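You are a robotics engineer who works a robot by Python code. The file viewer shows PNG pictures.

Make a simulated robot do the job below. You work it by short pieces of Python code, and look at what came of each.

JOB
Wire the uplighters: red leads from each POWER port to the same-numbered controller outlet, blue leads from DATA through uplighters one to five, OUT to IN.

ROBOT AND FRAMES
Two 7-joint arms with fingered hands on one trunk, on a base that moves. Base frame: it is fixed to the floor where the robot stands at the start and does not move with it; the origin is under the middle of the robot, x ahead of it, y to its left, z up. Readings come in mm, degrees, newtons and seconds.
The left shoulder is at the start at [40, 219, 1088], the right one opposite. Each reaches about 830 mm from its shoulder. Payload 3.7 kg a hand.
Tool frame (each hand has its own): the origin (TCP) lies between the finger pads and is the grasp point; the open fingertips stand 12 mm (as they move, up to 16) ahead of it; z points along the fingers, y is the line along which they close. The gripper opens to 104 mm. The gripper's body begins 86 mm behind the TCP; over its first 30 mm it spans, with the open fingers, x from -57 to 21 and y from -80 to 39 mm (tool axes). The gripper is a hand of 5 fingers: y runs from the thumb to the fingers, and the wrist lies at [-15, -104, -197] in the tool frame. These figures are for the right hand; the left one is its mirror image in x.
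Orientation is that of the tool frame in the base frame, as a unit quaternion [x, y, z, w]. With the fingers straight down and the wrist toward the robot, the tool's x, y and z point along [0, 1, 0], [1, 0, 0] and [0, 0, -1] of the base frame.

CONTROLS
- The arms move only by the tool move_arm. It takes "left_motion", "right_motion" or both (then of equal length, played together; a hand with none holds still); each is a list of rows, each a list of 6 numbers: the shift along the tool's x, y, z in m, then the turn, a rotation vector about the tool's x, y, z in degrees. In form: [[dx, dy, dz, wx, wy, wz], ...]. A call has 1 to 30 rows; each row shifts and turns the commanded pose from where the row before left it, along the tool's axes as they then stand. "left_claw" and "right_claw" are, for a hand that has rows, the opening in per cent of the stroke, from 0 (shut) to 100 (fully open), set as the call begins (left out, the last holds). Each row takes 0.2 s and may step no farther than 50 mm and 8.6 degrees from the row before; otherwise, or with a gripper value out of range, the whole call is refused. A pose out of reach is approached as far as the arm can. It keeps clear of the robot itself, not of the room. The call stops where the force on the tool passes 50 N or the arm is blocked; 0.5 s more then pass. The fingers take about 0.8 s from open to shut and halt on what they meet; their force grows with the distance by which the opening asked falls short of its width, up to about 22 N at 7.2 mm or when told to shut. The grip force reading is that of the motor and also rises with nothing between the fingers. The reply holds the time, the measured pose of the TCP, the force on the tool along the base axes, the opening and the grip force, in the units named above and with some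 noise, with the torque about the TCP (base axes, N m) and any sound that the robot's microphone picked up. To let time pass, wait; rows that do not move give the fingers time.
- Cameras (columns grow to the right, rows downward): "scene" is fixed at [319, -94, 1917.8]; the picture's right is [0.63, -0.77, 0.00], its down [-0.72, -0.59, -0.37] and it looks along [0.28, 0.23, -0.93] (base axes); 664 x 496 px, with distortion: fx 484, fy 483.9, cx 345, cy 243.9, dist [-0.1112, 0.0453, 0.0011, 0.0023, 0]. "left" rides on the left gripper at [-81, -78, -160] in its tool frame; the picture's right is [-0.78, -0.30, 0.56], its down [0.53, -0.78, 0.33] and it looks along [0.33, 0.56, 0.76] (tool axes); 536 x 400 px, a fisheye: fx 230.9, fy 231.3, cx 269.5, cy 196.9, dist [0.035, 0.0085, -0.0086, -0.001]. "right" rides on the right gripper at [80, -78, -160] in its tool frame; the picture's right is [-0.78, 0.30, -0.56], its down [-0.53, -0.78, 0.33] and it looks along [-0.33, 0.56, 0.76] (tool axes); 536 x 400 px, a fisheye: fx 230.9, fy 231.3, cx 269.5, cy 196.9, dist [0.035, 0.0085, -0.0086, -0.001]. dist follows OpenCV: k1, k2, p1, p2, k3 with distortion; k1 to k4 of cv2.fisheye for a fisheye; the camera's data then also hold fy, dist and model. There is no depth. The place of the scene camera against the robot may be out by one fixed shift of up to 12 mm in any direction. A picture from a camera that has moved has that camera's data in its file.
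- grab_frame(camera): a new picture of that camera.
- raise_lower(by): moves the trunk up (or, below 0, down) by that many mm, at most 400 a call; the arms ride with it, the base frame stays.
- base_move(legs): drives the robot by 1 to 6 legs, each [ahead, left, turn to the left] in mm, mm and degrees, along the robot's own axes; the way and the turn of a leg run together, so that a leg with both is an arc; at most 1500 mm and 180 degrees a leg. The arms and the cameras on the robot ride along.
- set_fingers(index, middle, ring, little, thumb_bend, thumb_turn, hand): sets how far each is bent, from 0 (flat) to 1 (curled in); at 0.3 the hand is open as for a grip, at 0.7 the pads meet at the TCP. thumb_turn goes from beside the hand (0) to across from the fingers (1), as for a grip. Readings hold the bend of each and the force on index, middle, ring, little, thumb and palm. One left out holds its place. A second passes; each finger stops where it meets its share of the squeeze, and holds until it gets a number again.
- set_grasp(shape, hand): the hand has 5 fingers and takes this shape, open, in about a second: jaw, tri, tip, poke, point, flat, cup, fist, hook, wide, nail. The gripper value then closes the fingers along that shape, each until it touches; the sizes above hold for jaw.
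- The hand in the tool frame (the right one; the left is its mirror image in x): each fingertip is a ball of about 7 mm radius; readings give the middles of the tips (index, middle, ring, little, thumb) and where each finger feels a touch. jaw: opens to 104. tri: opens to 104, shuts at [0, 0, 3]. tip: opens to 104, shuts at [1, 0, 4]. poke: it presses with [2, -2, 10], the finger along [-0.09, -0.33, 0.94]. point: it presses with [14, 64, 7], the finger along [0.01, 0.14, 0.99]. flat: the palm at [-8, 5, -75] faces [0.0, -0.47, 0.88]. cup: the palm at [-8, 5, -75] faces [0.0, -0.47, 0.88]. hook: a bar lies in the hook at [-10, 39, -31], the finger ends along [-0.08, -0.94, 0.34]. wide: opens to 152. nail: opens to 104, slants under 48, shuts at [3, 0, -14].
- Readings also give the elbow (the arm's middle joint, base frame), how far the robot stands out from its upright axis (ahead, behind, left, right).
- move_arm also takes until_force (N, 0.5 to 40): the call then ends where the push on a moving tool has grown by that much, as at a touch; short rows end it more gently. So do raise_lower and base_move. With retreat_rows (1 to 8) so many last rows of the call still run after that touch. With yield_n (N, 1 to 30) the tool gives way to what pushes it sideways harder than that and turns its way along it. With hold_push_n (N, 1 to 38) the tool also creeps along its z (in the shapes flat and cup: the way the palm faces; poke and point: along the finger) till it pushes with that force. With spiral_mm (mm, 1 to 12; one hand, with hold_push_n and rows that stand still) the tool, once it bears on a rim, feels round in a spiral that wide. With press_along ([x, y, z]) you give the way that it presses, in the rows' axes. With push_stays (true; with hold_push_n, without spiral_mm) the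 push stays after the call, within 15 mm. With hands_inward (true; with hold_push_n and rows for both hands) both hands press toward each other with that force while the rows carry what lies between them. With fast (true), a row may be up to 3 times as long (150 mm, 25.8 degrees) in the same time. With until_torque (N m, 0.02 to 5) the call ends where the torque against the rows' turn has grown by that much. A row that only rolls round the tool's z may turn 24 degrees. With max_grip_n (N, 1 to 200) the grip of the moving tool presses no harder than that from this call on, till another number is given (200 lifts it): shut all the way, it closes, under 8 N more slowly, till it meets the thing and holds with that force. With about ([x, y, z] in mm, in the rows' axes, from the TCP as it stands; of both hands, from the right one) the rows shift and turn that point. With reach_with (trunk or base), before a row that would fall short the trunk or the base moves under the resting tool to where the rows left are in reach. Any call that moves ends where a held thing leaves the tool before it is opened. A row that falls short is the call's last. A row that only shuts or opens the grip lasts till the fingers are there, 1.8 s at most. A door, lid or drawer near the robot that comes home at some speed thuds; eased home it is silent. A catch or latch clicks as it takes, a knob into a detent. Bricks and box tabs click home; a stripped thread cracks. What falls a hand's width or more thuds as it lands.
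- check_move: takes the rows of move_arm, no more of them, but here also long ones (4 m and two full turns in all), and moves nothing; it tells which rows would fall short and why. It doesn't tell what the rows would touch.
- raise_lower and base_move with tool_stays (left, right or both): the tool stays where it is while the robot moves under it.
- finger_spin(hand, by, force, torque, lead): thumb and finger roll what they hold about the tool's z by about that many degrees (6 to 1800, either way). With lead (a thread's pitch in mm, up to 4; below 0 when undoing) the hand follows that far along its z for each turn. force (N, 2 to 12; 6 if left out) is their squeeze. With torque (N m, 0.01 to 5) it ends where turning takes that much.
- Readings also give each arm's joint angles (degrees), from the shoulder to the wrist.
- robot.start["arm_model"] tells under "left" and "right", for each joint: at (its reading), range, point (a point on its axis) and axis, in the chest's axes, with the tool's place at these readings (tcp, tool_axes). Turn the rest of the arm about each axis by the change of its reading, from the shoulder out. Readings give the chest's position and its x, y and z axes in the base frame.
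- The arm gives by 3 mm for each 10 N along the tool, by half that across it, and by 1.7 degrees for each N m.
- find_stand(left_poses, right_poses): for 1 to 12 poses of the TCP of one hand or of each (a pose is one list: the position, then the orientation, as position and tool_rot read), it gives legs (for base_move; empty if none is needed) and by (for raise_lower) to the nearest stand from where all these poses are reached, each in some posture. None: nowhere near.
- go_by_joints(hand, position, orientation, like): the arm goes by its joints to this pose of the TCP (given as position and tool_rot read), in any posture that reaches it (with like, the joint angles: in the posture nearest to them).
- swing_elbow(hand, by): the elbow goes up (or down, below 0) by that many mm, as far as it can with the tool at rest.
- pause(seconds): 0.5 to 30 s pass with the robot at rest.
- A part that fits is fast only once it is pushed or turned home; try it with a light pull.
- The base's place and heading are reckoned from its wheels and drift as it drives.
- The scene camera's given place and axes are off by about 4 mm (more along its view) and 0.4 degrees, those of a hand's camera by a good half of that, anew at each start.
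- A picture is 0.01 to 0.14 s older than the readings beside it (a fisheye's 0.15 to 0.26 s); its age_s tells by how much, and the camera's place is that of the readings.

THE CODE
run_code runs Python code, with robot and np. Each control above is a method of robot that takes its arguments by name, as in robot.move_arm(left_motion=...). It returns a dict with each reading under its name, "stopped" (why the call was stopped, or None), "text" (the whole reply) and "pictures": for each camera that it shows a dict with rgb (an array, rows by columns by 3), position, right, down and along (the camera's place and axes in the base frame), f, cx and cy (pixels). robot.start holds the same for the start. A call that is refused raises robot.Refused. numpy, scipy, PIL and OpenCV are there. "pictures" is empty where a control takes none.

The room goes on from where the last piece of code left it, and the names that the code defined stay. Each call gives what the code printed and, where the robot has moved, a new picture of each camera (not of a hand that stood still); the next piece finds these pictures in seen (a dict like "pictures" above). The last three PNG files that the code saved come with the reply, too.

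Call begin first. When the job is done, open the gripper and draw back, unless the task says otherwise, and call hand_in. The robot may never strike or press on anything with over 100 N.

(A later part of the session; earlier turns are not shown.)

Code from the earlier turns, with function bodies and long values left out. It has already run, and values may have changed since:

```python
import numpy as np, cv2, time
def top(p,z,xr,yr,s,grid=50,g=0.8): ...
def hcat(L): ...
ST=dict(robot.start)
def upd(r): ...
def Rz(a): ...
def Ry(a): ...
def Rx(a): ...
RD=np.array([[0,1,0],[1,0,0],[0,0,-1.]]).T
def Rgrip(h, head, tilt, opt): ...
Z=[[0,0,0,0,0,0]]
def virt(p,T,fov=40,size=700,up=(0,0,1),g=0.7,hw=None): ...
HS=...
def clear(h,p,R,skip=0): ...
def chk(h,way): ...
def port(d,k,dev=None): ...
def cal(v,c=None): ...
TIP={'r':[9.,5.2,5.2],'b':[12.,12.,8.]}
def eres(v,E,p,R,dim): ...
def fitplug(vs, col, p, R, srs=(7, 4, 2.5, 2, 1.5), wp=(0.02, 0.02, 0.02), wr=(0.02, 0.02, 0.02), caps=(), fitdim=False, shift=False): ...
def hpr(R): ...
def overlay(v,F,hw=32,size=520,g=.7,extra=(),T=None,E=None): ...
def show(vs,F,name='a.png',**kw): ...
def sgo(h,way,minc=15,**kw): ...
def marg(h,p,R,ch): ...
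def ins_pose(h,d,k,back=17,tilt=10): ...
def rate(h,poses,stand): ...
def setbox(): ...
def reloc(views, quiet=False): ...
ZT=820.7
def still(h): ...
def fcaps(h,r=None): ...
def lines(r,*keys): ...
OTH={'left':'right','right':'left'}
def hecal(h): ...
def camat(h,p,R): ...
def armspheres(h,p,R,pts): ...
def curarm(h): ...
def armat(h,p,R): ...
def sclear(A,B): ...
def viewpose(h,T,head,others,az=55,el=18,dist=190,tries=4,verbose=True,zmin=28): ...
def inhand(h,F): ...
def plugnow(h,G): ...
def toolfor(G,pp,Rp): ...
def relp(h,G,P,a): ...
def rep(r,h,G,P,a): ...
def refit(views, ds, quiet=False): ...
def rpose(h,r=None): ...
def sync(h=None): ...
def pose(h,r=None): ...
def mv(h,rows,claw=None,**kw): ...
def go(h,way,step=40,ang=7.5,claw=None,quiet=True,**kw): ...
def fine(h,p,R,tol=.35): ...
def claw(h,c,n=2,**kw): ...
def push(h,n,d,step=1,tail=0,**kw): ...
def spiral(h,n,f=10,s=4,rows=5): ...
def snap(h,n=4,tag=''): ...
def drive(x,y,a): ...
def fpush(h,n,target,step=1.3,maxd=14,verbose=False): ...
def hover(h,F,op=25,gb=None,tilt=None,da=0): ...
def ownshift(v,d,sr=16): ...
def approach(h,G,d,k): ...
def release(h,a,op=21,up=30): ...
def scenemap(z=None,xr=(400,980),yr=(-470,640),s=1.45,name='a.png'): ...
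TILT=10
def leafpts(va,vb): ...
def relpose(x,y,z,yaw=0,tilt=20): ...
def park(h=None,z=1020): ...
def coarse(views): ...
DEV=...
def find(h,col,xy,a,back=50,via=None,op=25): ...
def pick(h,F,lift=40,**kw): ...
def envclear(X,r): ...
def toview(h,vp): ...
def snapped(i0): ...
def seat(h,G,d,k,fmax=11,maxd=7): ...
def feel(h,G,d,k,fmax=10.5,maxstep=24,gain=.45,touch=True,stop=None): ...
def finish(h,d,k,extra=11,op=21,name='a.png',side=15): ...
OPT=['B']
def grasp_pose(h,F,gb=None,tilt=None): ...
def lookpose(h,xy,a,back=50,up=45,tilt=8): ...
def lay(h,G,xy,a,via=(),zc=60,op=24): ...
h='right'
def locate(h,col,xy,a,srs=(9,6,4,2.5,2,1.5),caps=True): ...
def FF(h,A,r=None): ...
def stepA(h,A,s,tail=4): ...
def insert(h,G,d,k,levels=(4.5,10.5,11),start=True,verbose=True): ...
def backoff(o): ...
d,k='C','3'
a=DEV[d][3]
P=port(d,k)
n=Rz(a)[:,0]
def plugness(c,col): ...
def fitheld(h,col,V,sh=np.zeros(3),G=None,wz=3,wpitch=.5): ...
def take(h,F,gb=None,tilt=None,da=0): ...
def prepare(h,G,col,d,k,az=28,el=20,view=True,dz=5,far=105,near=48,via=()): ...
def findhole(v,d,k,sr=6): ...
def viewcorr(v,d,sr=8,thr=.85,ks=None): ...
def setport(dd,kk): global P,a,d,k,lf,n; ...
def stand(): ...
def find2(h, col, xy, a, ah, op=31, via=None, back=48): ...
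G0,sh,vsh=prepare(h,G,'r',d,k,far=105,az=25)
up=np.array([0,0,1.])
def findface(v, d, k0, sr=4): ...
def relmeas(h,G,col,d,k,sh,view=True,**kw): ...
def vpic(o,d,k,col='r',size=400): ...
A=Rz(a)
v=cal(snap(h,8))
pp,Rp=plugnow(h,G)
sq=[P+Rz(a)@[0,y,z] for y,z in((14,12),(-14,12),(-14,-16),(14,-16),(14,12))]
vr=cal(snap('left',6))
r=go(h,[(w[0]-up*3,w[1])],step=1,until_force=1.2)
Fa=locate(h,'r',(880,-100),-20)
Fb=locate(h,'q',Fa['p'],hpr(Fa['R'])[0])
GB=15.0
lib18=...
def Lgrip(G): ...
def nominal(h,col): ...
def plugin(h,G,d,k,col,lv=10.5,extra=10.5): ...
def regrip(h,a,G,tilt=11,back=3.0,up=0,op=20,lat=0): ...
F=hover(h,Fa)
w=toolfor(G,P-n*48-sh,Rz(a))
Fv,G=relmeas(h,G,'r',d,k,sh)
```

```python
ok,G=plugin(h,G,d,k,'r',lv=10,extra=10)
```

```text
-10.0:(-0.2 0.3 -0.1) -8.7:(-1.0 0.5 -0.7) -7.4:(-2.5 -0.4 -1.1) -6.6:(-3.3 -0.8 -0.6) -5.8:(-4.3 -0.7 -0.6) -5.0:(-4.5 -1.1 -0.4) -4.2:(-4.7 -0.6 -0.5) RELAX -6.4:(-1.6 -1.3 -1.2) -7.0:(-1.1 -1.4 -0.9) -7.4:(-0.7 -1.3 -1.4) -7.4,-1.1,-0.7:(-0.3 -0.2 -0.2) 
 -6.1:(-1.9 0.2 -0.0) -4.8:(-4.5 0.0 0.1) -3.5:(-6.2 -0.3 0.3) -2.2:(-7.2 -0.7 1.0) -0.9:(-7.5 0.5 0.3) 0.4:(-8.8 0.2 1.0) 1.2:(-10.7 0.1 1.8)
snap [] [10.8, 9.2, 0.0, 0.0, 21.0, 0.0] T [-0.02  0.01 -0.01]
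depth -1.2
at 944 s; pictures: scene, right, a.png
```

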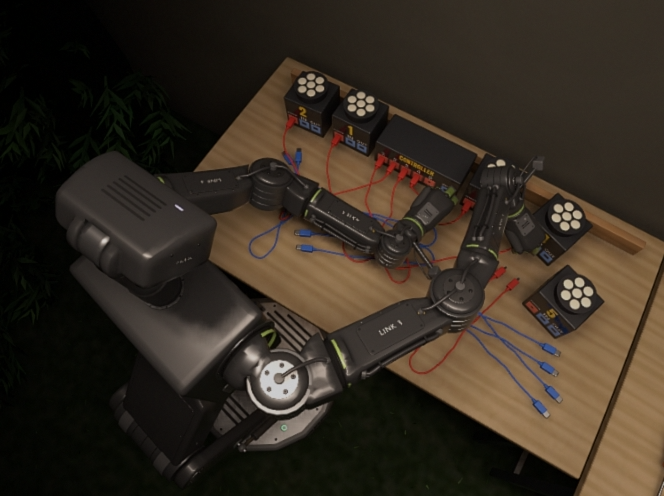

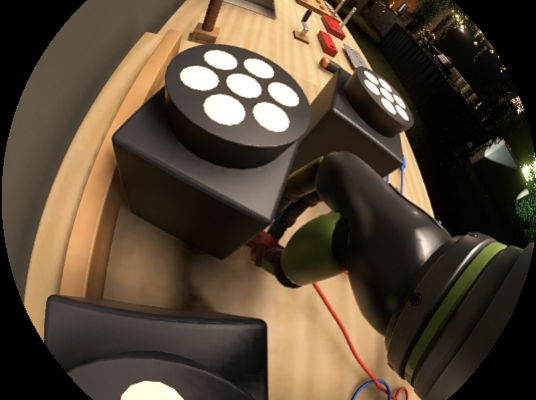

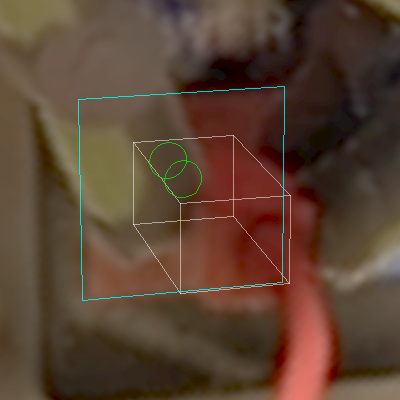

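```python
fpush(h,n,-.8); G=regrip(h,a,G,back=2.5,up=-.5,lat=1); ok=insert(h,G,d,k,levels=(11,12),start=False)
if ok: finish(h,d,k,extra=10)
else: vpic('left',d,k).save('a.png')
```

```text
open [0.1, 0.0, 0.0, 0.0, 0.2, 0.0]
regrip [9.6, 10.9, 0.0, 0.0, 21.0, 0.0] [[9.7, 6.6, 3.8], [-8.4, 5.7, 3.6], None, None, [-0.1, -7.9, 3.3]] [-0.33  0.18 -0.03]
   !! heard: snap
-4.5:(-0.7 1.5 0.1) -3.2:(-4.2 0.8 0.3) -1.9:(-6.4 0.4 0.1) -0.6:(-5.9 1.5 0.7) 0.7:(-8.5 1.8 1.3) 1.5:(-10.4 1.5 1.7) 2.3:(-8.3 1.8 1.6)
snap [(960.1, 'snap')] [7.8, 14.0, 0.1, 0.0, 23.7, 0.0] T [-0.02  0.03  0.04]
   [(-8.0), (0.9, (-7.4)), (2.0, (-5.5)), (3.1, (-6.4))]
open [0.0, 0.0, 0.0, 0.0, 0.0, 0.1] [0.36 0.44 0.04]
at 973 s; pictures: scene, right, a.png
```

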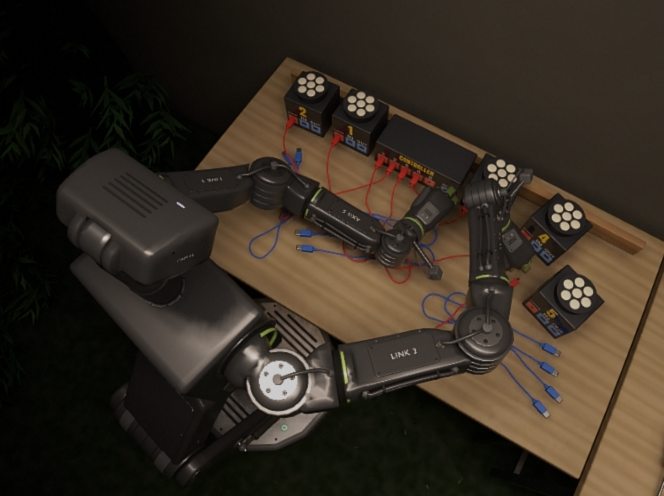

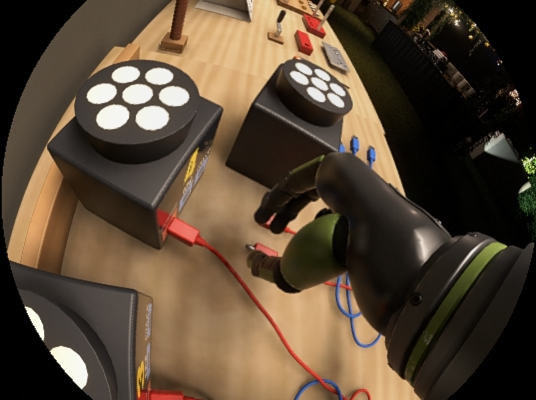

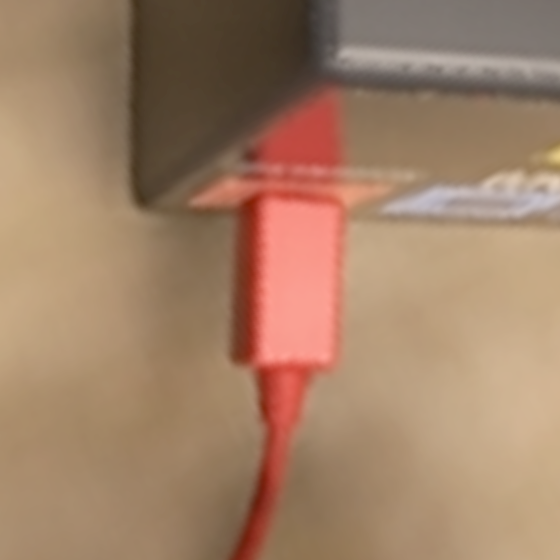

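```python
lib18+=r'''
def touchdown(h,p,R):
    for i in range(3):
        r=go(h,[(p+[0,0,-3],R)],step=1,until_force=1.3); r=mv(h,Z*3); ff=r[h+'_finger forces']
        if max(ff[0],ff[1],ff[4])>.25 or pose(h)[0][2]<p[2]+.3: break
    print('touch z',r[h+'_position'][2],'aim',p[2].round(1),ff); return r
def take(h,F,gb=None,tilt=None,da=0):
    a=hpr(F['R'])[0]; c=F['p']-Rz(a)[:,0]*14; F1=dict(F,p=c+Rz(a+da)[:,0]*14,R=Rz(a+da)); p,R=grasp_pose(h,F1,gb,tilt)
    go(h,[(p+[0,0,5],R)],step=10); fine(h,p+[0,0,5],R); touchdown(h,p,R)
    r=claw(h,0,5); print('grip w',r[h+'_gripper_width'],r[h+'_finger forces'],r[h+'_touch'])
    return None,nominal(h,F['col'])
def fitheld(h,col,V,sh=np.zeros(3),G=None,wz=3,wpitch=.5):
    G=G or nominal(h,col); pp,Rp=plugnow(h,G); caps=[(A+sh,B+sh,r) for A,B,r in fcaps(h)]; out=[]
    for dx,dy,da in[(0,0,0),(1.5,1.2,-3),(-1.5,1.2,3),(1.5,-1.2,3),(-1.5,-1.2,-3),(4,0,0),(-4,0,0)]:
        F=fitplug(V,col,pp+sh+Rp@[dx,dy,0],Rp@Rz(da),caps=caps,srs=(3,2.2,1.6),wp=(.15,.08,wz),wr=(.5,wpitch,.08))
        r=np.concatenate([eres(v,E,F['p'],F['R'],F['dim']) for v,E in zip(V,F['Es']) if E and len(E['a'])]+[np.zeros(0)])
        out.append((np.exp(-r**2/2/.35**2).sum()-.05*(hpr(Rp.T@F['R'])[0])**2,F))
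    out.sort(key=lambda o:-o[0]); print('  scores',[(round(s),round(float(hpr(Rp.T@F['R'])[0]),1)) for s,F in out[:4]]); return out[0][1]
def prepare(h,G,col,d,k,az=28,el=20,view=True,dz=5,far=100,near=48,via=()):
    a=DEV[d][3]; P=port(d,k); n=Rz(a)[:,0]
    w=toolfor(G,P-n*far+[0,0,dz],Rz(a)); sgo(h,[toolfor(G,np.array([q[0],q[1],ZT+q[2]]),Rz(q[3])) for q in via]+[w],minc=3,step=20,ang=6); fine(h,*w)
    vl=cal(snap(h,8)); sh=ownshift(vl,d); print('F',FF(h,Rz(a)),ST[h+'_finger forces'])
    pp,Rp=plugnow(h,G); F=fitheld(h,col,[vl],G=G); G=inhand(h,F)
    print('own d',Rz(a).T@(F['p']-pp),hpr(F['R'])-[a,0,0],F['n'])
    if view:
        o=OTH[h]; vp=viewpose(o,P-n*25,a,[curarm(h),armat(h,*toolfor(G,P,Rz(a)))],az=az,el=el); toview(o,vp)
    w=toolfor(G,P-n*near-sh,Rz(a)); go(h,[w],step=15); fine(h,*w)
    Fv,G=relmeas(h,G,col,d,k,sh,view=view); print('grip length',Lgrip((G[0]-pose(h)[1].T@sh,G[1])),'F',FF(h,Rz(a)))
    return G,sh
'''
exec(lib18); open('lib18.py','w').write(lib18)
backoff('left'); park('left',1000)
F=find(h,'r',(845,-137),-10); print(F['ok'],clear(h,*grasp_pose(h,F),skip=3))
top(F['v'],826,(700,920),(-260,0),2).save('b.png')
```

```text
plug [ 839.09 -140.18  826.81] -13.4 [(50, 58)] 0.39
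plug [ 838.03 -139.34  826.8 ] -12.7 [(40, 63)] 0.25
True (np.float64(24.6), 'table', 5)
at 982 s; pictures: scene, right, left, a.png, b.png
```

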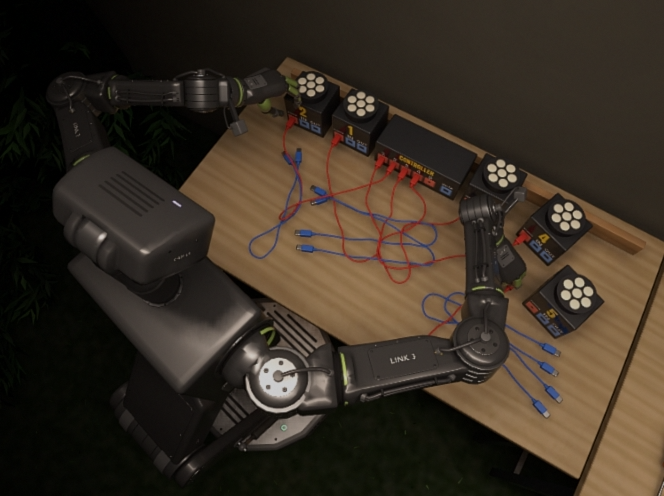

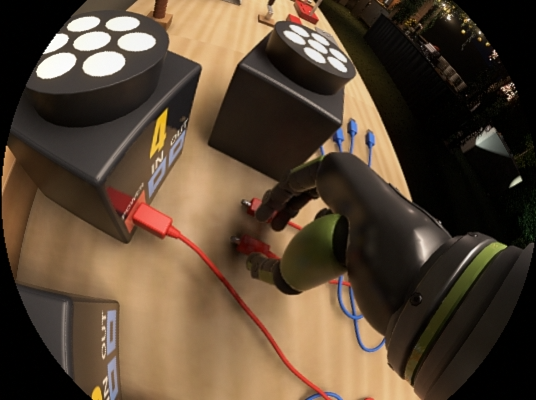

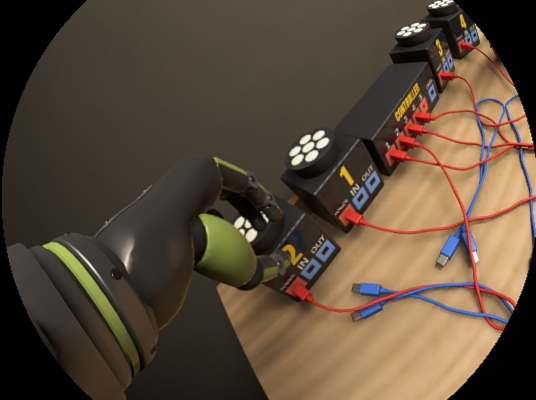

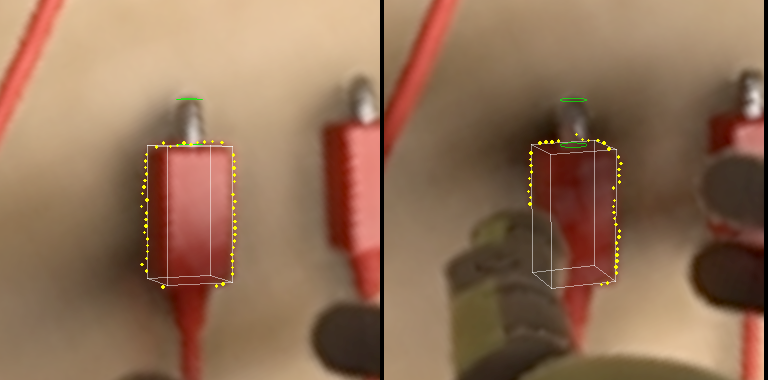

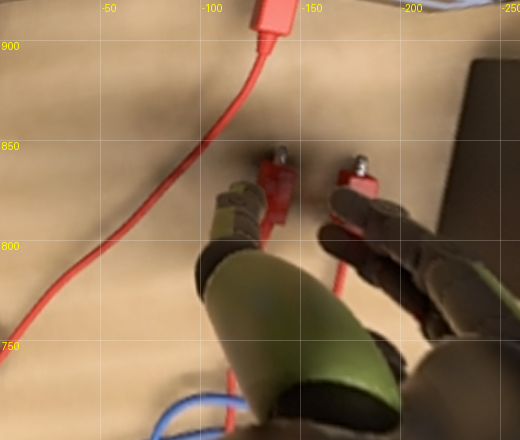

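```python
G=pick(h,F,lift=55)
setport('C','5')
G,sh=prepare(h,G,'r',d,k,via=[(845,-60,70,0),(835,40,70,8)])
```

```text
touch z 835.7 aim 832.6 [0.0, 0.4, 0.0, 0.1, 0.0, 0.0]
grip w 9.0 [9.3, 12.0, 0.0, 0.0, 21.2, 0.0] [[7.9, 6.2, 4.3], [-6.5, 5.7, 3.0], None, None, [1.0, -8.5, 2.6]]
lifted [8.9, 11.9, 0.1, 0.0, 20.9, 0.1] [-0.1, 0.9, -0.5]
  cam shift [ 2.7  -1.91  1.95] [('5', 0.94), ('D', 0.9)] res 0.04
F [-0.22 -0.32  0.11] [0.1, 17.8, 0.0, 0.1, 19.4, 0.0]
  scores [(6, 2.5), (6, 1.3), (5, -0.3), (5, 3.1)]
own d [ 0.02  3.26 -0.  ] [ 2.43  0.06 -0.05] [(10, 70)]
view [790.44 218.35 882.66] {'J': 34, 'D': 312, 'az': 33, 'el': 16, 'uv': array([320., 206.]), 'ec': 28, 'sc': 35, 'ws': 384, 'x': array([25., 47., 11.])}
left p [763.2, 338.8, 962.9] F [-0.5, 0.9, 0.2] w 25.1 ff [0.0, 0.1, 0.0, 0.0, 0.0, 0.0] q [49, 54, -63, 134, 10, -56, 68]
STOPPED: stopped in row 6 (right hand): the held thing left the tool; the commanded pose is now the measured one
  err 147.3 mm 15.6 deg
Traceback (most recent call last):
  File "code103", line 4, in <module>
    G,sh=prepare(h,G,'r',d,k,via=[(845,-60,70,0),(835,40,70,8)])
         ~~~~~~~^^^^^^^^^^^^^^^^^^^^^^^^^^^^^^^^^^^^^^^^^^^^^^^^
  File "code22", line 7, in sgo
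    return go(h,way,**kw)
Exception: move failed
at 998 s; pictures: scene, right, left
```

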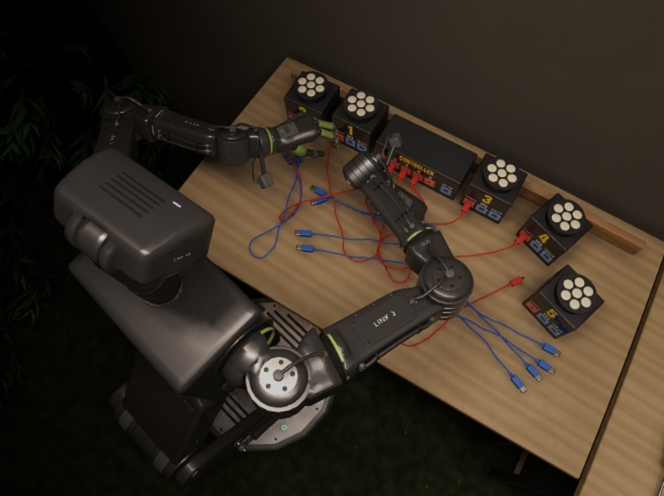

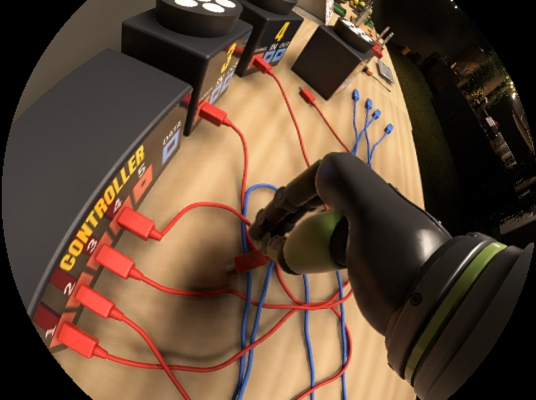

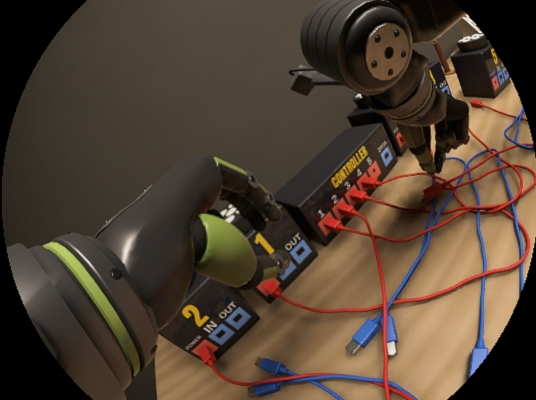

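```python
sync(); claw(h,25,2); p,R=pose(h); sgo(h,[(p+[-45,-10,25],R)],minc=5)
v=cal(snap(h,6)); vl=cal(snap('left',6))
hcat([top(v,826,(700,900),(50,260),3,grid=20),virt(vl,[800,160,828],hw=55,size=600)]).save('a.png')
```

```text
at 1001 s; pictures: scene, right, a.png
```

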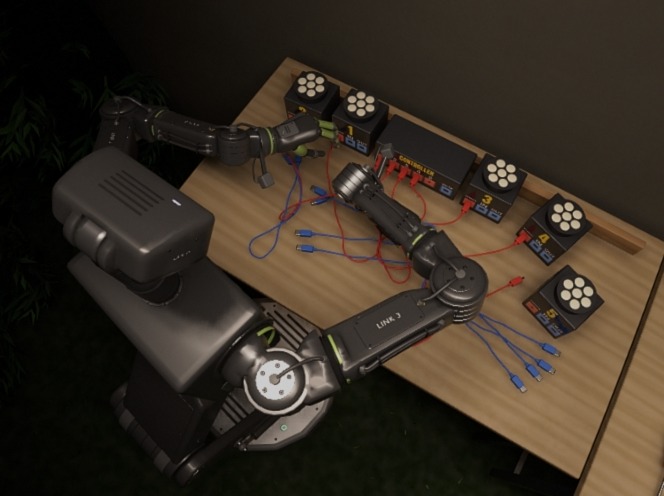

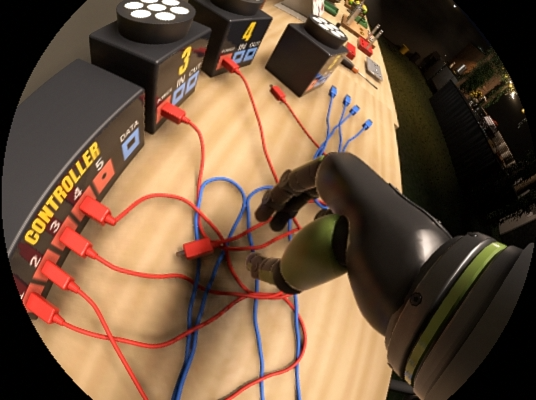

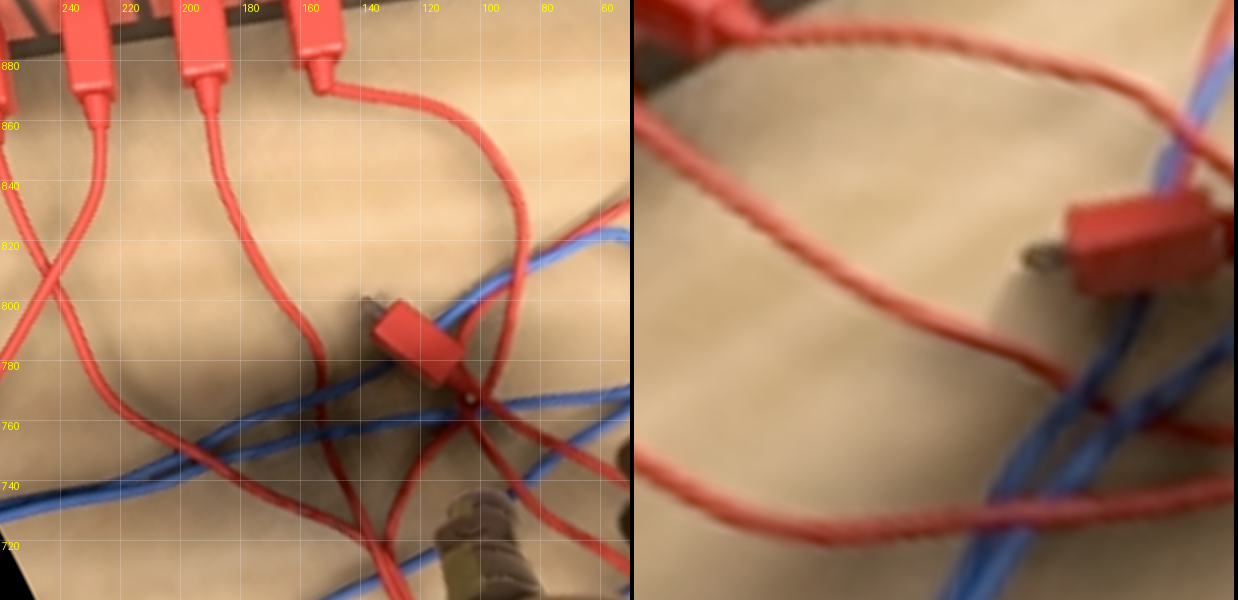

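```python
V=[v,vl]
w=lookpose(h,(797,133),52,back=48,up=55,tilt=8); sgo(h,[w],minc=5); V.append(cal(snap(h,6)))
res=[]
for col in 'rq':
    for pit in(-5,-15):
        F=fitplug(V,col,[797,133,ZT+7],Rz(55)@Ry(-pit),caps=fcaps(h),shift=True,wp=(.02,.02,.1),wr=(.03,.03,.02)); print(col,F['p'],hpr(F['R']),F['n'],F['rms']); res.append(F)
F=min(res,key=lambda f:f['rms']); show(V,F,size=400)
```

```text
r [793.27 133.87 830.63] [ 49.55 -12.69   4.73] [(42, 58), (30, 39), (47, 61)] 0.17
r [793.28 134.   830.97] [ 49.65 -12.06   4.96] [(42, 58), (28, 39), (48, 62)] 0.16
q [793.36 133.85 830.5 ] [ 49.71 -11.91  16.09] [(43, 57), (29, 37), (47, 61)] 0.18
q [793.32 133.88 830.73] [ 49.67 -12.22  16.13] [(43, 58), (27, 39), (48, 62)] 0.17
at 1002 s; pictures: scene, right, a.png
```

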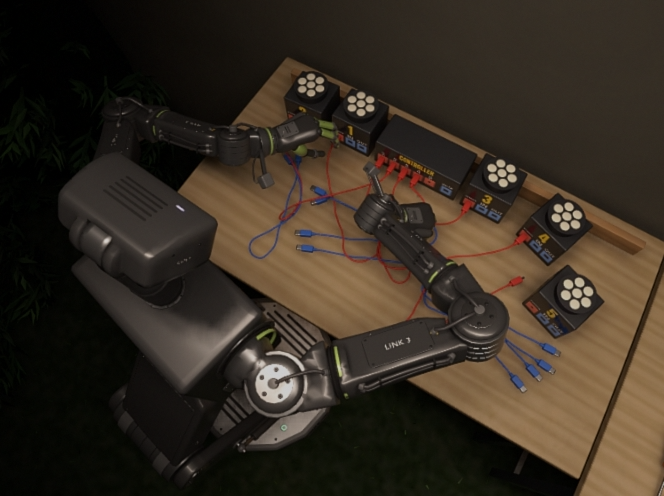

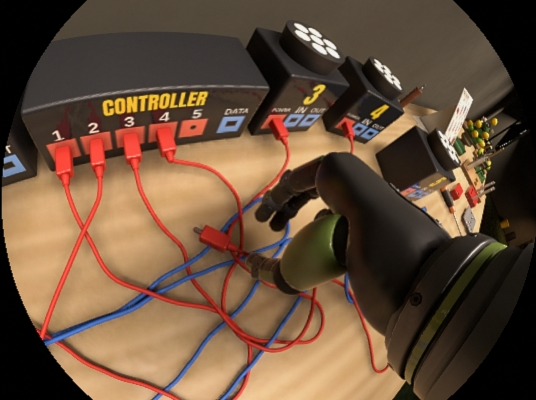

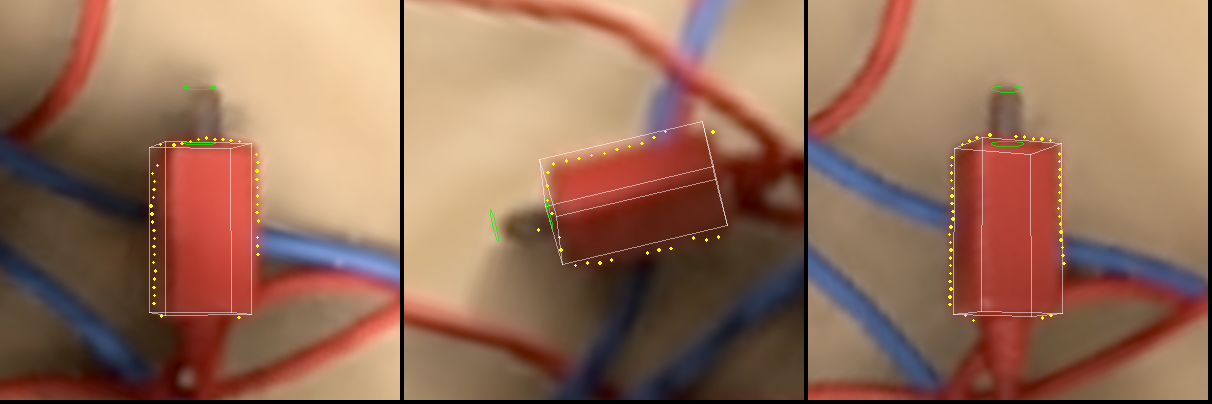

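```python
lib19=r'''
TILT=6
def Rgrip(h,head,tilt,opt):
    sgn={'right':-1,'left':1}[h]*(1 if opt=='B' else -1)
    return Rz(head)@Rx(2*sgn)@Ry(-tilt)@Rz(90*sgn)@RD
def take3(h,F,dz=1.2,op=24,gb=15,roll=0,tilt=6):
    a,pi,ro=hpr(F['R']); Rp=Rz(a)@Ry(-pi)@Rx(roll); R=Rp@Rgrip(h,0,tilt,OPT[0]); p=F['p']+Rp@[-gb,0,dz]-R@[0,-.5,3.3]
    claw(h,op,1); sgo(h,[(p+[0,0,25],R),(p+[0,0,6],R)],minc=1,step=12); fine(h,p+[0,0,6],R)
    r=go(h,[(p,R)],step=1,until_force=2.5); print('at',pose(h)[0]-p,r['stopped'] is not None,r[h+'_finger forces'])
    r=claw(h,0,5); print('grip w',r[h+'_gripper_width'],r[h+'_finger forces'],r[h+'_touch'])
    pp,RR=pose(h); return RR.T@(F['p']-pp)*[1,0,1],RR.T@Rp
'''
exec(lib19); open('lib19.py','w').write(lib19)
F=res[1]; G=take3(h,F,roll=3)
push(h,up,25,6,tail=2); print(ST['right_finger forces'])
V=[cal(snap(h,6))]; F=fitheld(h,'r',V,G=G); print(G[0],inhand(h,F)[0],hpr(F['R'])); show(V,F,size=400)
```

```text
at [-0.36 -0.02  0.07] False [0.1, 0.0, 0.0, 0.0, 0.0, 0.1]
grip w 9.1 [10.9, 10.4, 0.0, 0.1, 21.2, 0.0] [[9.2, 8.3, 2.9], [-9.1, 6.2, 4.2], None, None, [0.4, -8.4, 3.4]]
[10.5, 10.7, 0.1, 0.0, 21.2, 0.0]
  scores [(21, -1.8), (21, -2.0), (21, -2.0), (20, -1.8)]
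[15.04 -0.    6.11] [12.87  1.59  5.93] [ 47.71 -12.04   2.44]
at 1010 s; pictures: scene, right, a.png
```

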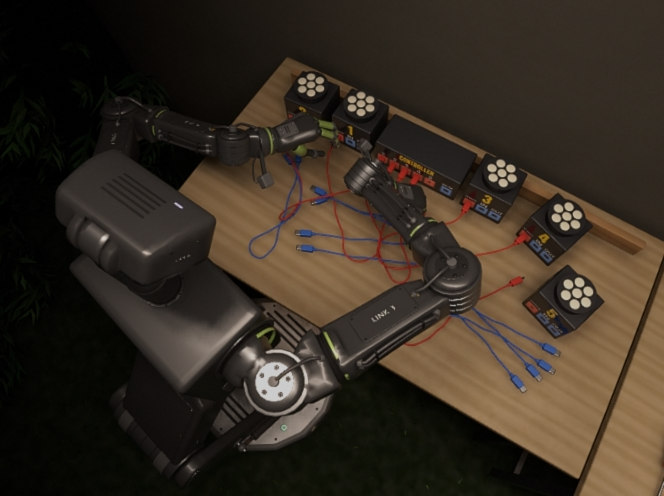

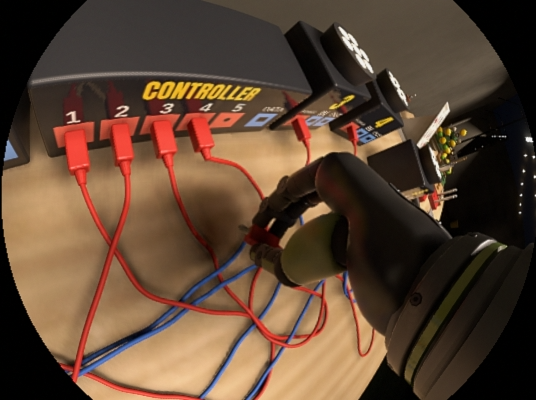

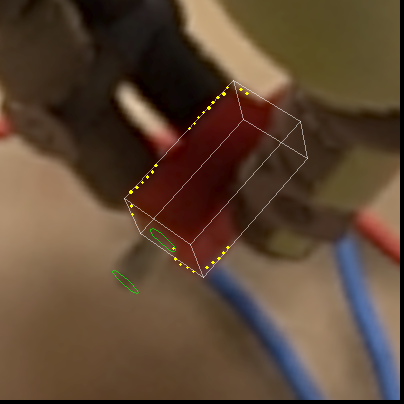

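```python
lib19+=r'''
def prepare(h,G,col,d,k,az=28,el=20,view=True,dz=5,far=100,near=48,via=(),nz=0):
    a=DEV[d][3]; P=port(d,k); n=Rz(a)[:,0]
    w=toolfor(G,P-n*far+[0,0,max(dz,nz)],Rz(a)); sgo(h,[toolfor(G,np.array([q[0],q[1],ZT+q[2]]),Rz(q[3])) for q in via]+[w],minc=3,step=15,ang=5); fine(h,*w)
    vl=cal(snap(h,8)); sh=ownshift(vl,d); print('F',FF(h,Rz(a)),ST[h+'_finger forces'])
    ff=ST[h+'_finger forces']; assert min(ff[0],ff[1])>3,'grip is slipping'
    pp,Rp=plugnow(h,G); F=fitheld(h,col,[vl],G=G); G=inhand(h,F)
    print('own d',Rz(a).T@(F['p']-pp),hpr(F['R'])-[a,0,0],F['n'])
    if view:
        o=OTH[h]; vp=viewpose(o,P-n*25,a,[curarm(h),armat(h,*toolfor(G,P,Rz(a)))],az=az,el=el); toview(o,vp)
    w=toolfor(G,P-n*near-sh+[0,0,nz],Rz(a)); go(h,[w],step=15); fine(h,*w)
    Fv,G=relmeas(h,G,col,d,k,sh,view=view); print('grip length',Lgrip((G[0]-pose(h)[1].T@sh,G[1])),'F',FF(h,Rz(a)))
    return G,sh
def overtop(h,G,d,k,nz):
    a=DEV[d][3]; tl=TIP['b' if k in 'IOD' else 'r'][0]; go(h,[toolfor(G,port(d,k)-Rz(a)[:,0]*(tl+5)+[0,0,nz],Rz(a))],step=10)
'''
exec(lib19); open('lib19.py','w').write(lib19)
G=inhand(h,F)
G,sh=prepare(h,G,'r',d,k,nz=14,az=22)
```

```text
cam shift [ 3.35 -1.66  1.7 ] [('5', 0.91), ('D', 0.86)] res 0.09
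F [-0.14 -0.03 -0.16] [9.8, 11.8, 0.1, 0.0, 21.6, 0.1]
  scores [(17, 0.9), (15, 0.6), (15, 0.4), (15, 0.9)]
own d [ 0.32  3.73 -0.  ] [ 0.91 -0.05  0.04] [(22, 68)]
view [819.51 305.88 868.8 ] {'J': 9, 'D': 200, 'az': 21, 'el': 18, 'uv': array([408.,  46.]), 'ec': 28, 'sc': 35, 'ws': 422, 'x': array([  3.,  32., -27.])}
vsh [0.17 0.26 0.44]
  scores [(30, 4.3), (28, 4.9), (28, 4.7), (27, 4.6)]
hpr [4.49 1.56 0.1 ] [(22, 67), (23, 79)] 0.31 REL [-48.81  -1.54  11.46]
grip length 12.7 F [ 0.12 -0.11 -0.08]
at 1019 s; pictures: scene, right, left, a.png
```

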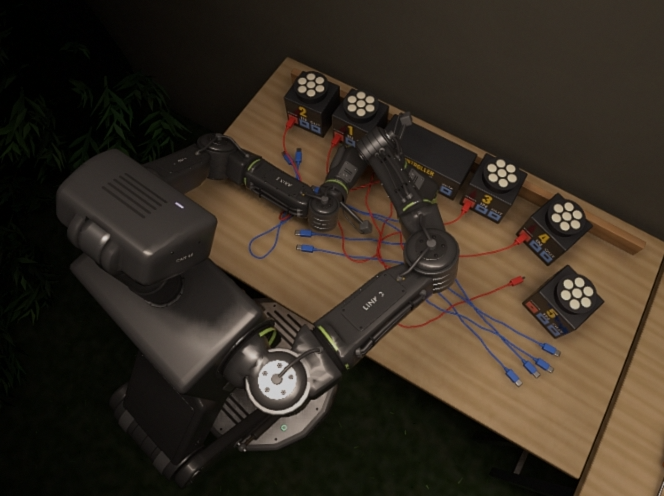

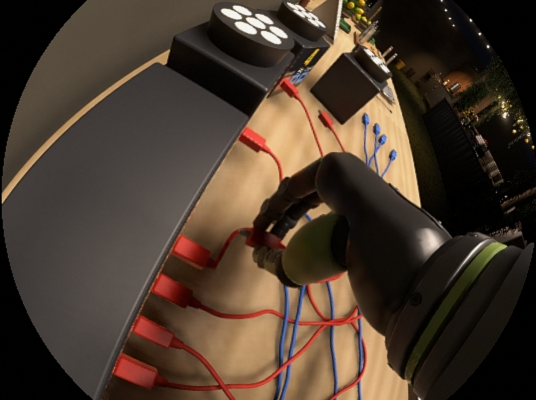

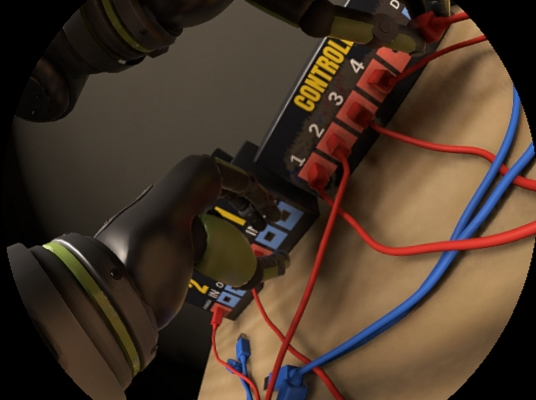

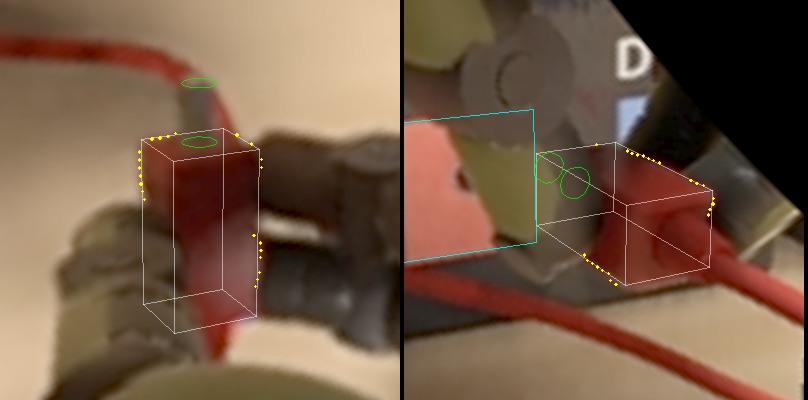

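```python
overtop(h,G,d,k,13)
ok=insert(h,G,d,k,levels=(4.5,8))
if not ok: vpic('left',d,k).save('a.png')
```

```text
-9.7:(-1.0 -1.3 0.6) -8.4:(-2.4 -0.8 0.3) -7.6:(-2.7 -0.8 0.3) -6.8:(-3.7 -0.3 0.6) -6.0:(-5.0 -0.5 0.7) RELAX -8.4:(0.0 1.0 -0.2) -8.4,0.3,-0.1:(0.9 0.2 0.2) 
 -7.1:(-3.0 -0.7 0.3) -5.8:(-5.0 -0.3 0.4) -4.5:(-6.6 0.2 1.3) -3.7:(-8.4 -1.2 0.5)
snap [] [9.8, 10.8, 0.1, 0.1, 19.5, 0.1] T [ 0.    0.02 -0.03]
at 1037 s; pictures: scene, right, a.png
```

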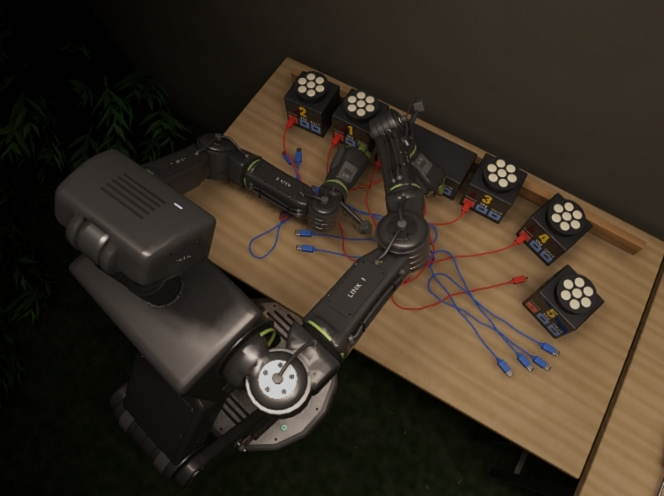

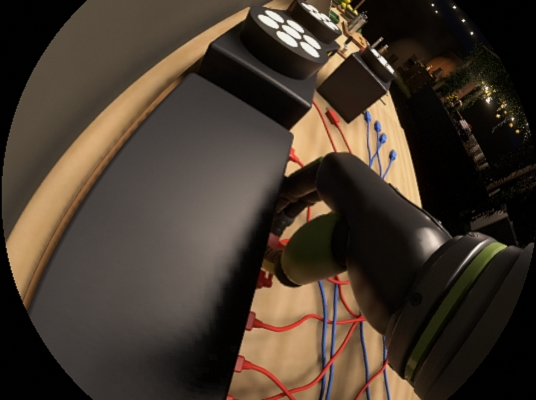

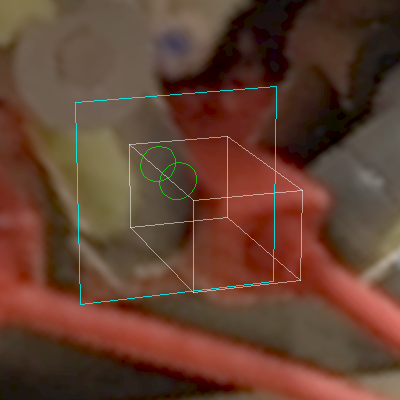

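```python
A=Rz(a); stepA(h,A,[0,.4,-.6])
ok=insert(h,G,d,k,levels=(12,),start=False)
if not ok:
    L=[vpic('left',d,k)]; r,dd,f=fpush(h,n,-.8,verbose=True); print(relp(h,G,P,a),FF(h,A)); hcat(L+[vpic('left',d,k)]).save('a.png')
else: finish(h,d,k)
```

```text
!! heard: snap
-4.0:(-10.2 -1.1 1.4) -3.2:(-10.5 -1.5 1.0) -2.4:(-8.2 -0.6 1.5)
snap [(1042.9, 'snap')] [11.6, 10.2, 0.0, 0.0, 21.0, 0.1] T [ 0.03  0.05 -0.03]
   [(-7.4), (1.1, (-9.0)), (2.0, (-11.1))]
open [0.0, 0.0, 0.0, 0.1, 4.8, 0.0] [-0.61 -2.76  1.18]
at 1052 s; pictures: scene, right, a.png
```

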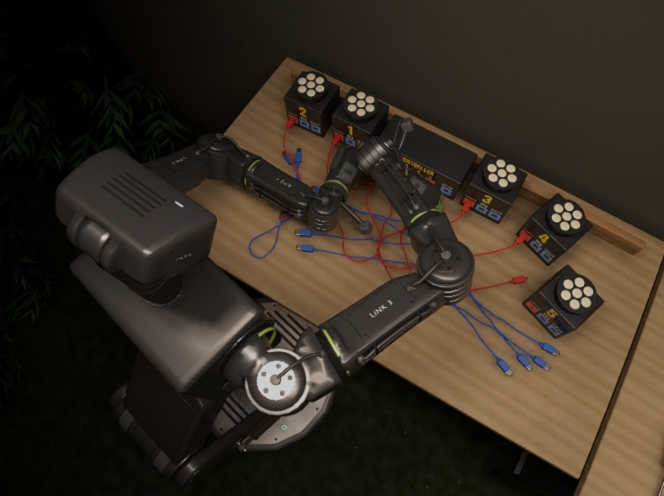

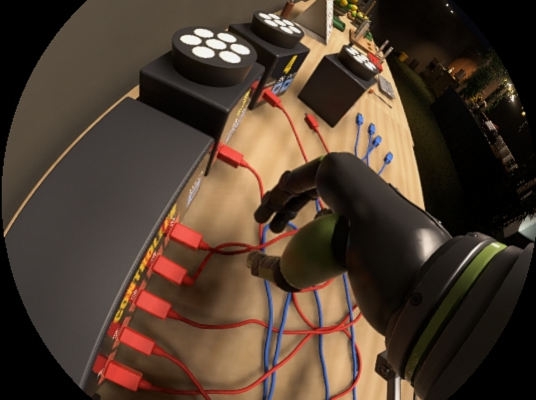

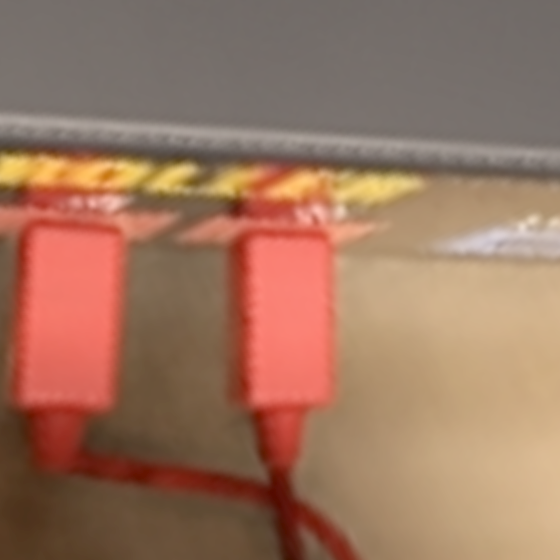

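```python
backoff('left'); park('left',1000)
sgo(h,[([790,40,930],Rgrip(h,25,10,'B')),([760,-170,930],Rz(-40)@Ry(-10)@RD)])
v=cal(snap(h,5)); ps2=scenemap(s=1.2)
top(v,826,(650,940),(-330,-20),2.2).save('b.png')
```

```text
at 1059 s; pictures: scene, right, left, a.png, b.png
```

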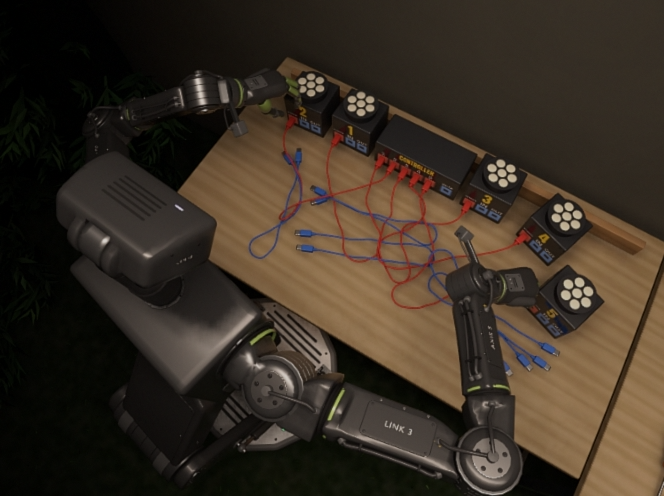

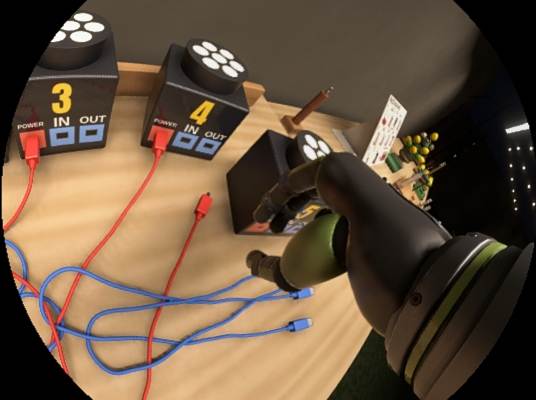

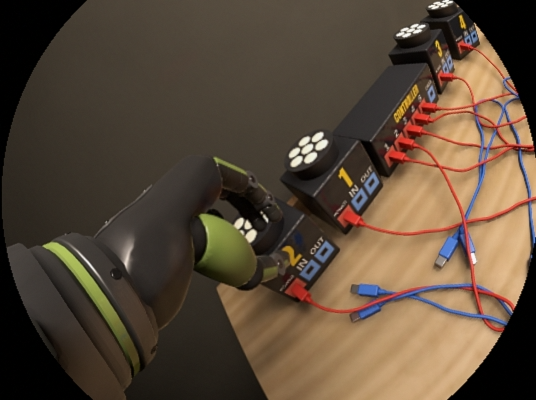

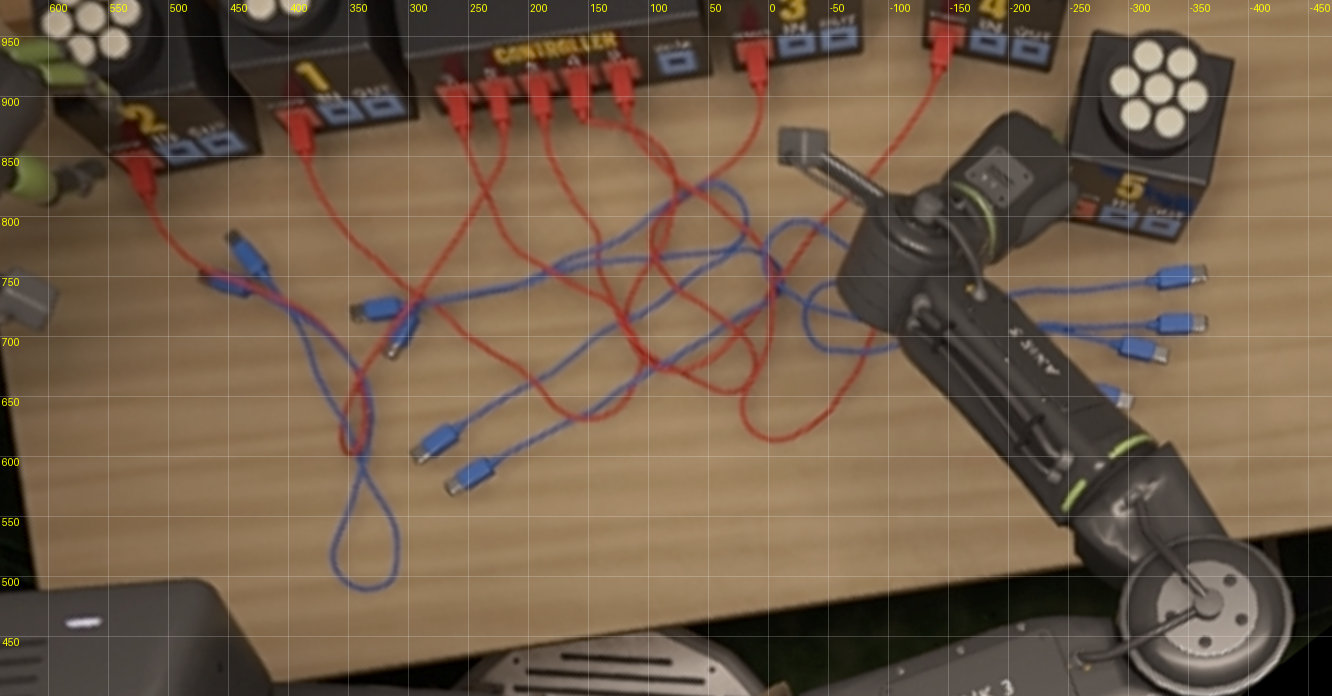

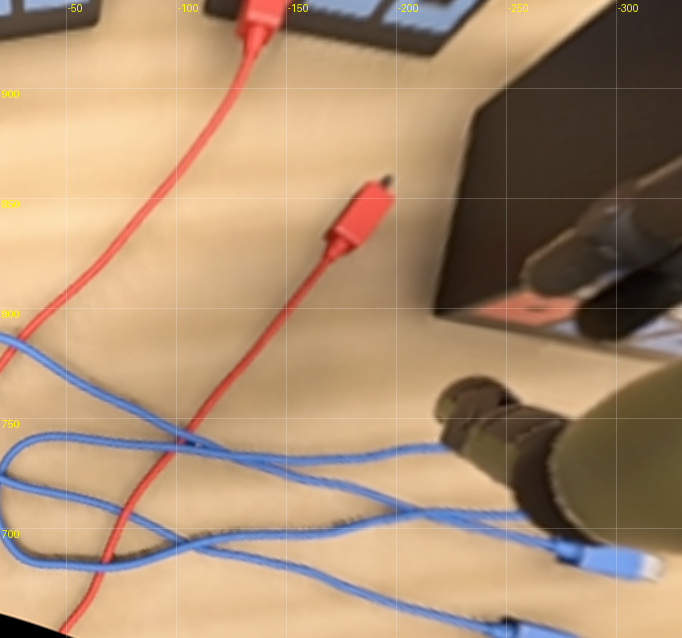

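```python
Fa=locate(h,'r',(853,-192),-36); aa=hpr(Fa['R'])[0]
r=upd(robot.set_grasp(shape='poke',hand=h)); print(r['right_fingertips'],r['right_gripper_width'])
tipl=np.array(r['right_fingertips'][0]); R=Rz(-75)@Ry(-28)@RD
c=Fa['p']+Rz(aa)@[-11,-17.5,0]; c[2]=ZT+9; p=c-R@tipl
print(c,clear(h,p,R,skip=3),chk(h,[(p+up*50,R),(p,R)]))
sgo(h,[(p+up*70+[-10,10,0],R),(p+up*28,R)],minc=3); fine(h,p+up*28,R)
v=cal(snap(h,4)); virt(v,c,hw=60,size=500).save('a.png')
```

```text
plug [ 851.42 -190.66  826.8 ] -36.8 [(37, 43)] 0.16
[[2.1, 5.2, 3.8], [-10.6, -2.8, -45.5], [-25.1, -6.6, -49.1], [-37.8, -8.6, -55.3], [11.0, 1.1, -39.5]] 0.0
[ 832.13 -198.09  829.7 ] (np.float64(-2.1), '5', 4) every row is in reach
right fingertips at the last pose, as now bent (base frame): [[833.0, -197.0, 829.0], [813.0, -171.0, 868.0], [797.0, -170.0, 870.0], [783.0, -169.0, 874.0], [835.0, -172.0, 865.0]]
Traceback (most recent call last):
  File "code111", line 7, in <module>
    sgo(h,[(p+up*70+[-10,10,0],R),(p+up*28,R)],minc=3); fine(h,p+up*28,R)
    ~~~^^^^^^^^^^^^^^^^^^^^^^^^^^^^^^^^^^^^^^^^^^^^^^^
  File "code22", line 4, in sgo
    if c[0]<minc: raise Exception('clearance %s'%(c,))
                  ^^^^^^^^^^^^^^^^^^^^^^^^^^^^^^^^^^^^
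Exception: clearance (np.float64(-2.1), '5', 4)
at 1060 s; pictures: scene, right
```

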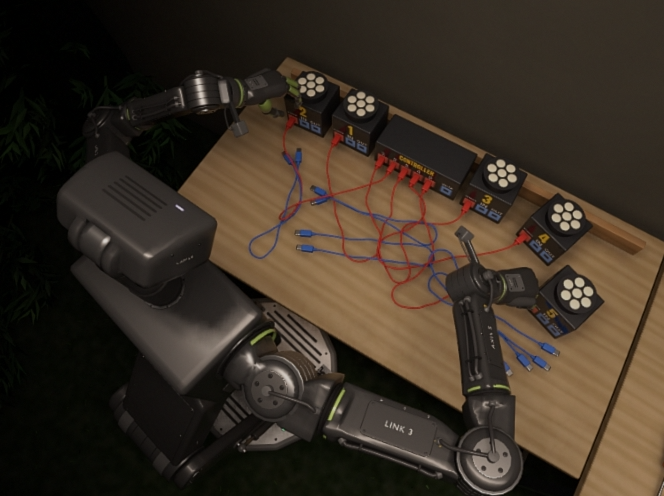

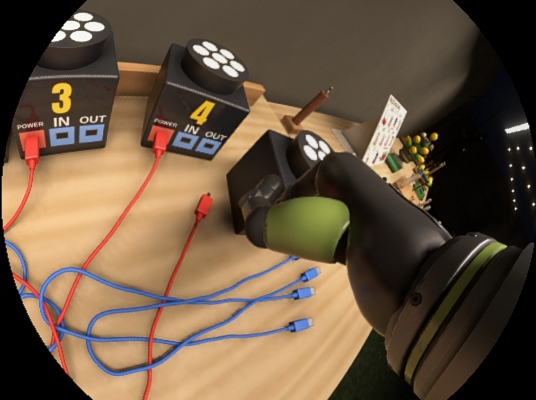

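```python
HS_TRI=HS.copy(); HS_POKE=HS.copy(); HS_POKE[:7]=[[2,5,4,7.5],[2,15,-15,8],[8,-25,-38,11],[6,29,-45,11],[-10,29,-48,11],[4,-32,-50,14],[0,-38,-68,18]]; HS_POKE[7:10,1]=24
HS[:]=HS_POKE
R=Rz(-75)@Ry(-30)@RD; c=Fa['p']+Rz(aa)@[-10,-17,0]; c[2]=ZT+9.5; p=c-R@tipl; print(clear(h,p,R,skip=1))
sgo(h,[(p+up*70+[-5,15,0],R),(p+up*28,R)],minc=3); fine(h,p+up*28,R)
r=go(h,[(p,R)],step=3,until_force=2); print(r['stopped'],pose(h)[0]-p)
if not r['stopped']:
    r=go(h,[(p+[8,38,0],R)],step=3,until_force=3); print(r['stopped'],r['right_finger forces'])
p1,R=pose(h); go(h,[(p1+[0,-3,0],R),(p1+[-10,0,70],R)],step=15)
HS[:]=HS_TRI; upd(robot.set_grasp(shape='tri',hand=h)); claw(h,25,3)
sgo(h,[([790,-150,900],Rgrip(h,0,10,'B'))]); v=cal(snap(h,4)); top(v,826,(720,940),(-280,-60),2.2).save('a.png')
```

```text
(np.float64(13.8), '5', 4)
None [-0.34 -0.2   0.22]
None [0.1, 0.0, 0.1, 0.0, 0.0, 0.0]
at 1077 s; pictures: scene, right, a.png
```

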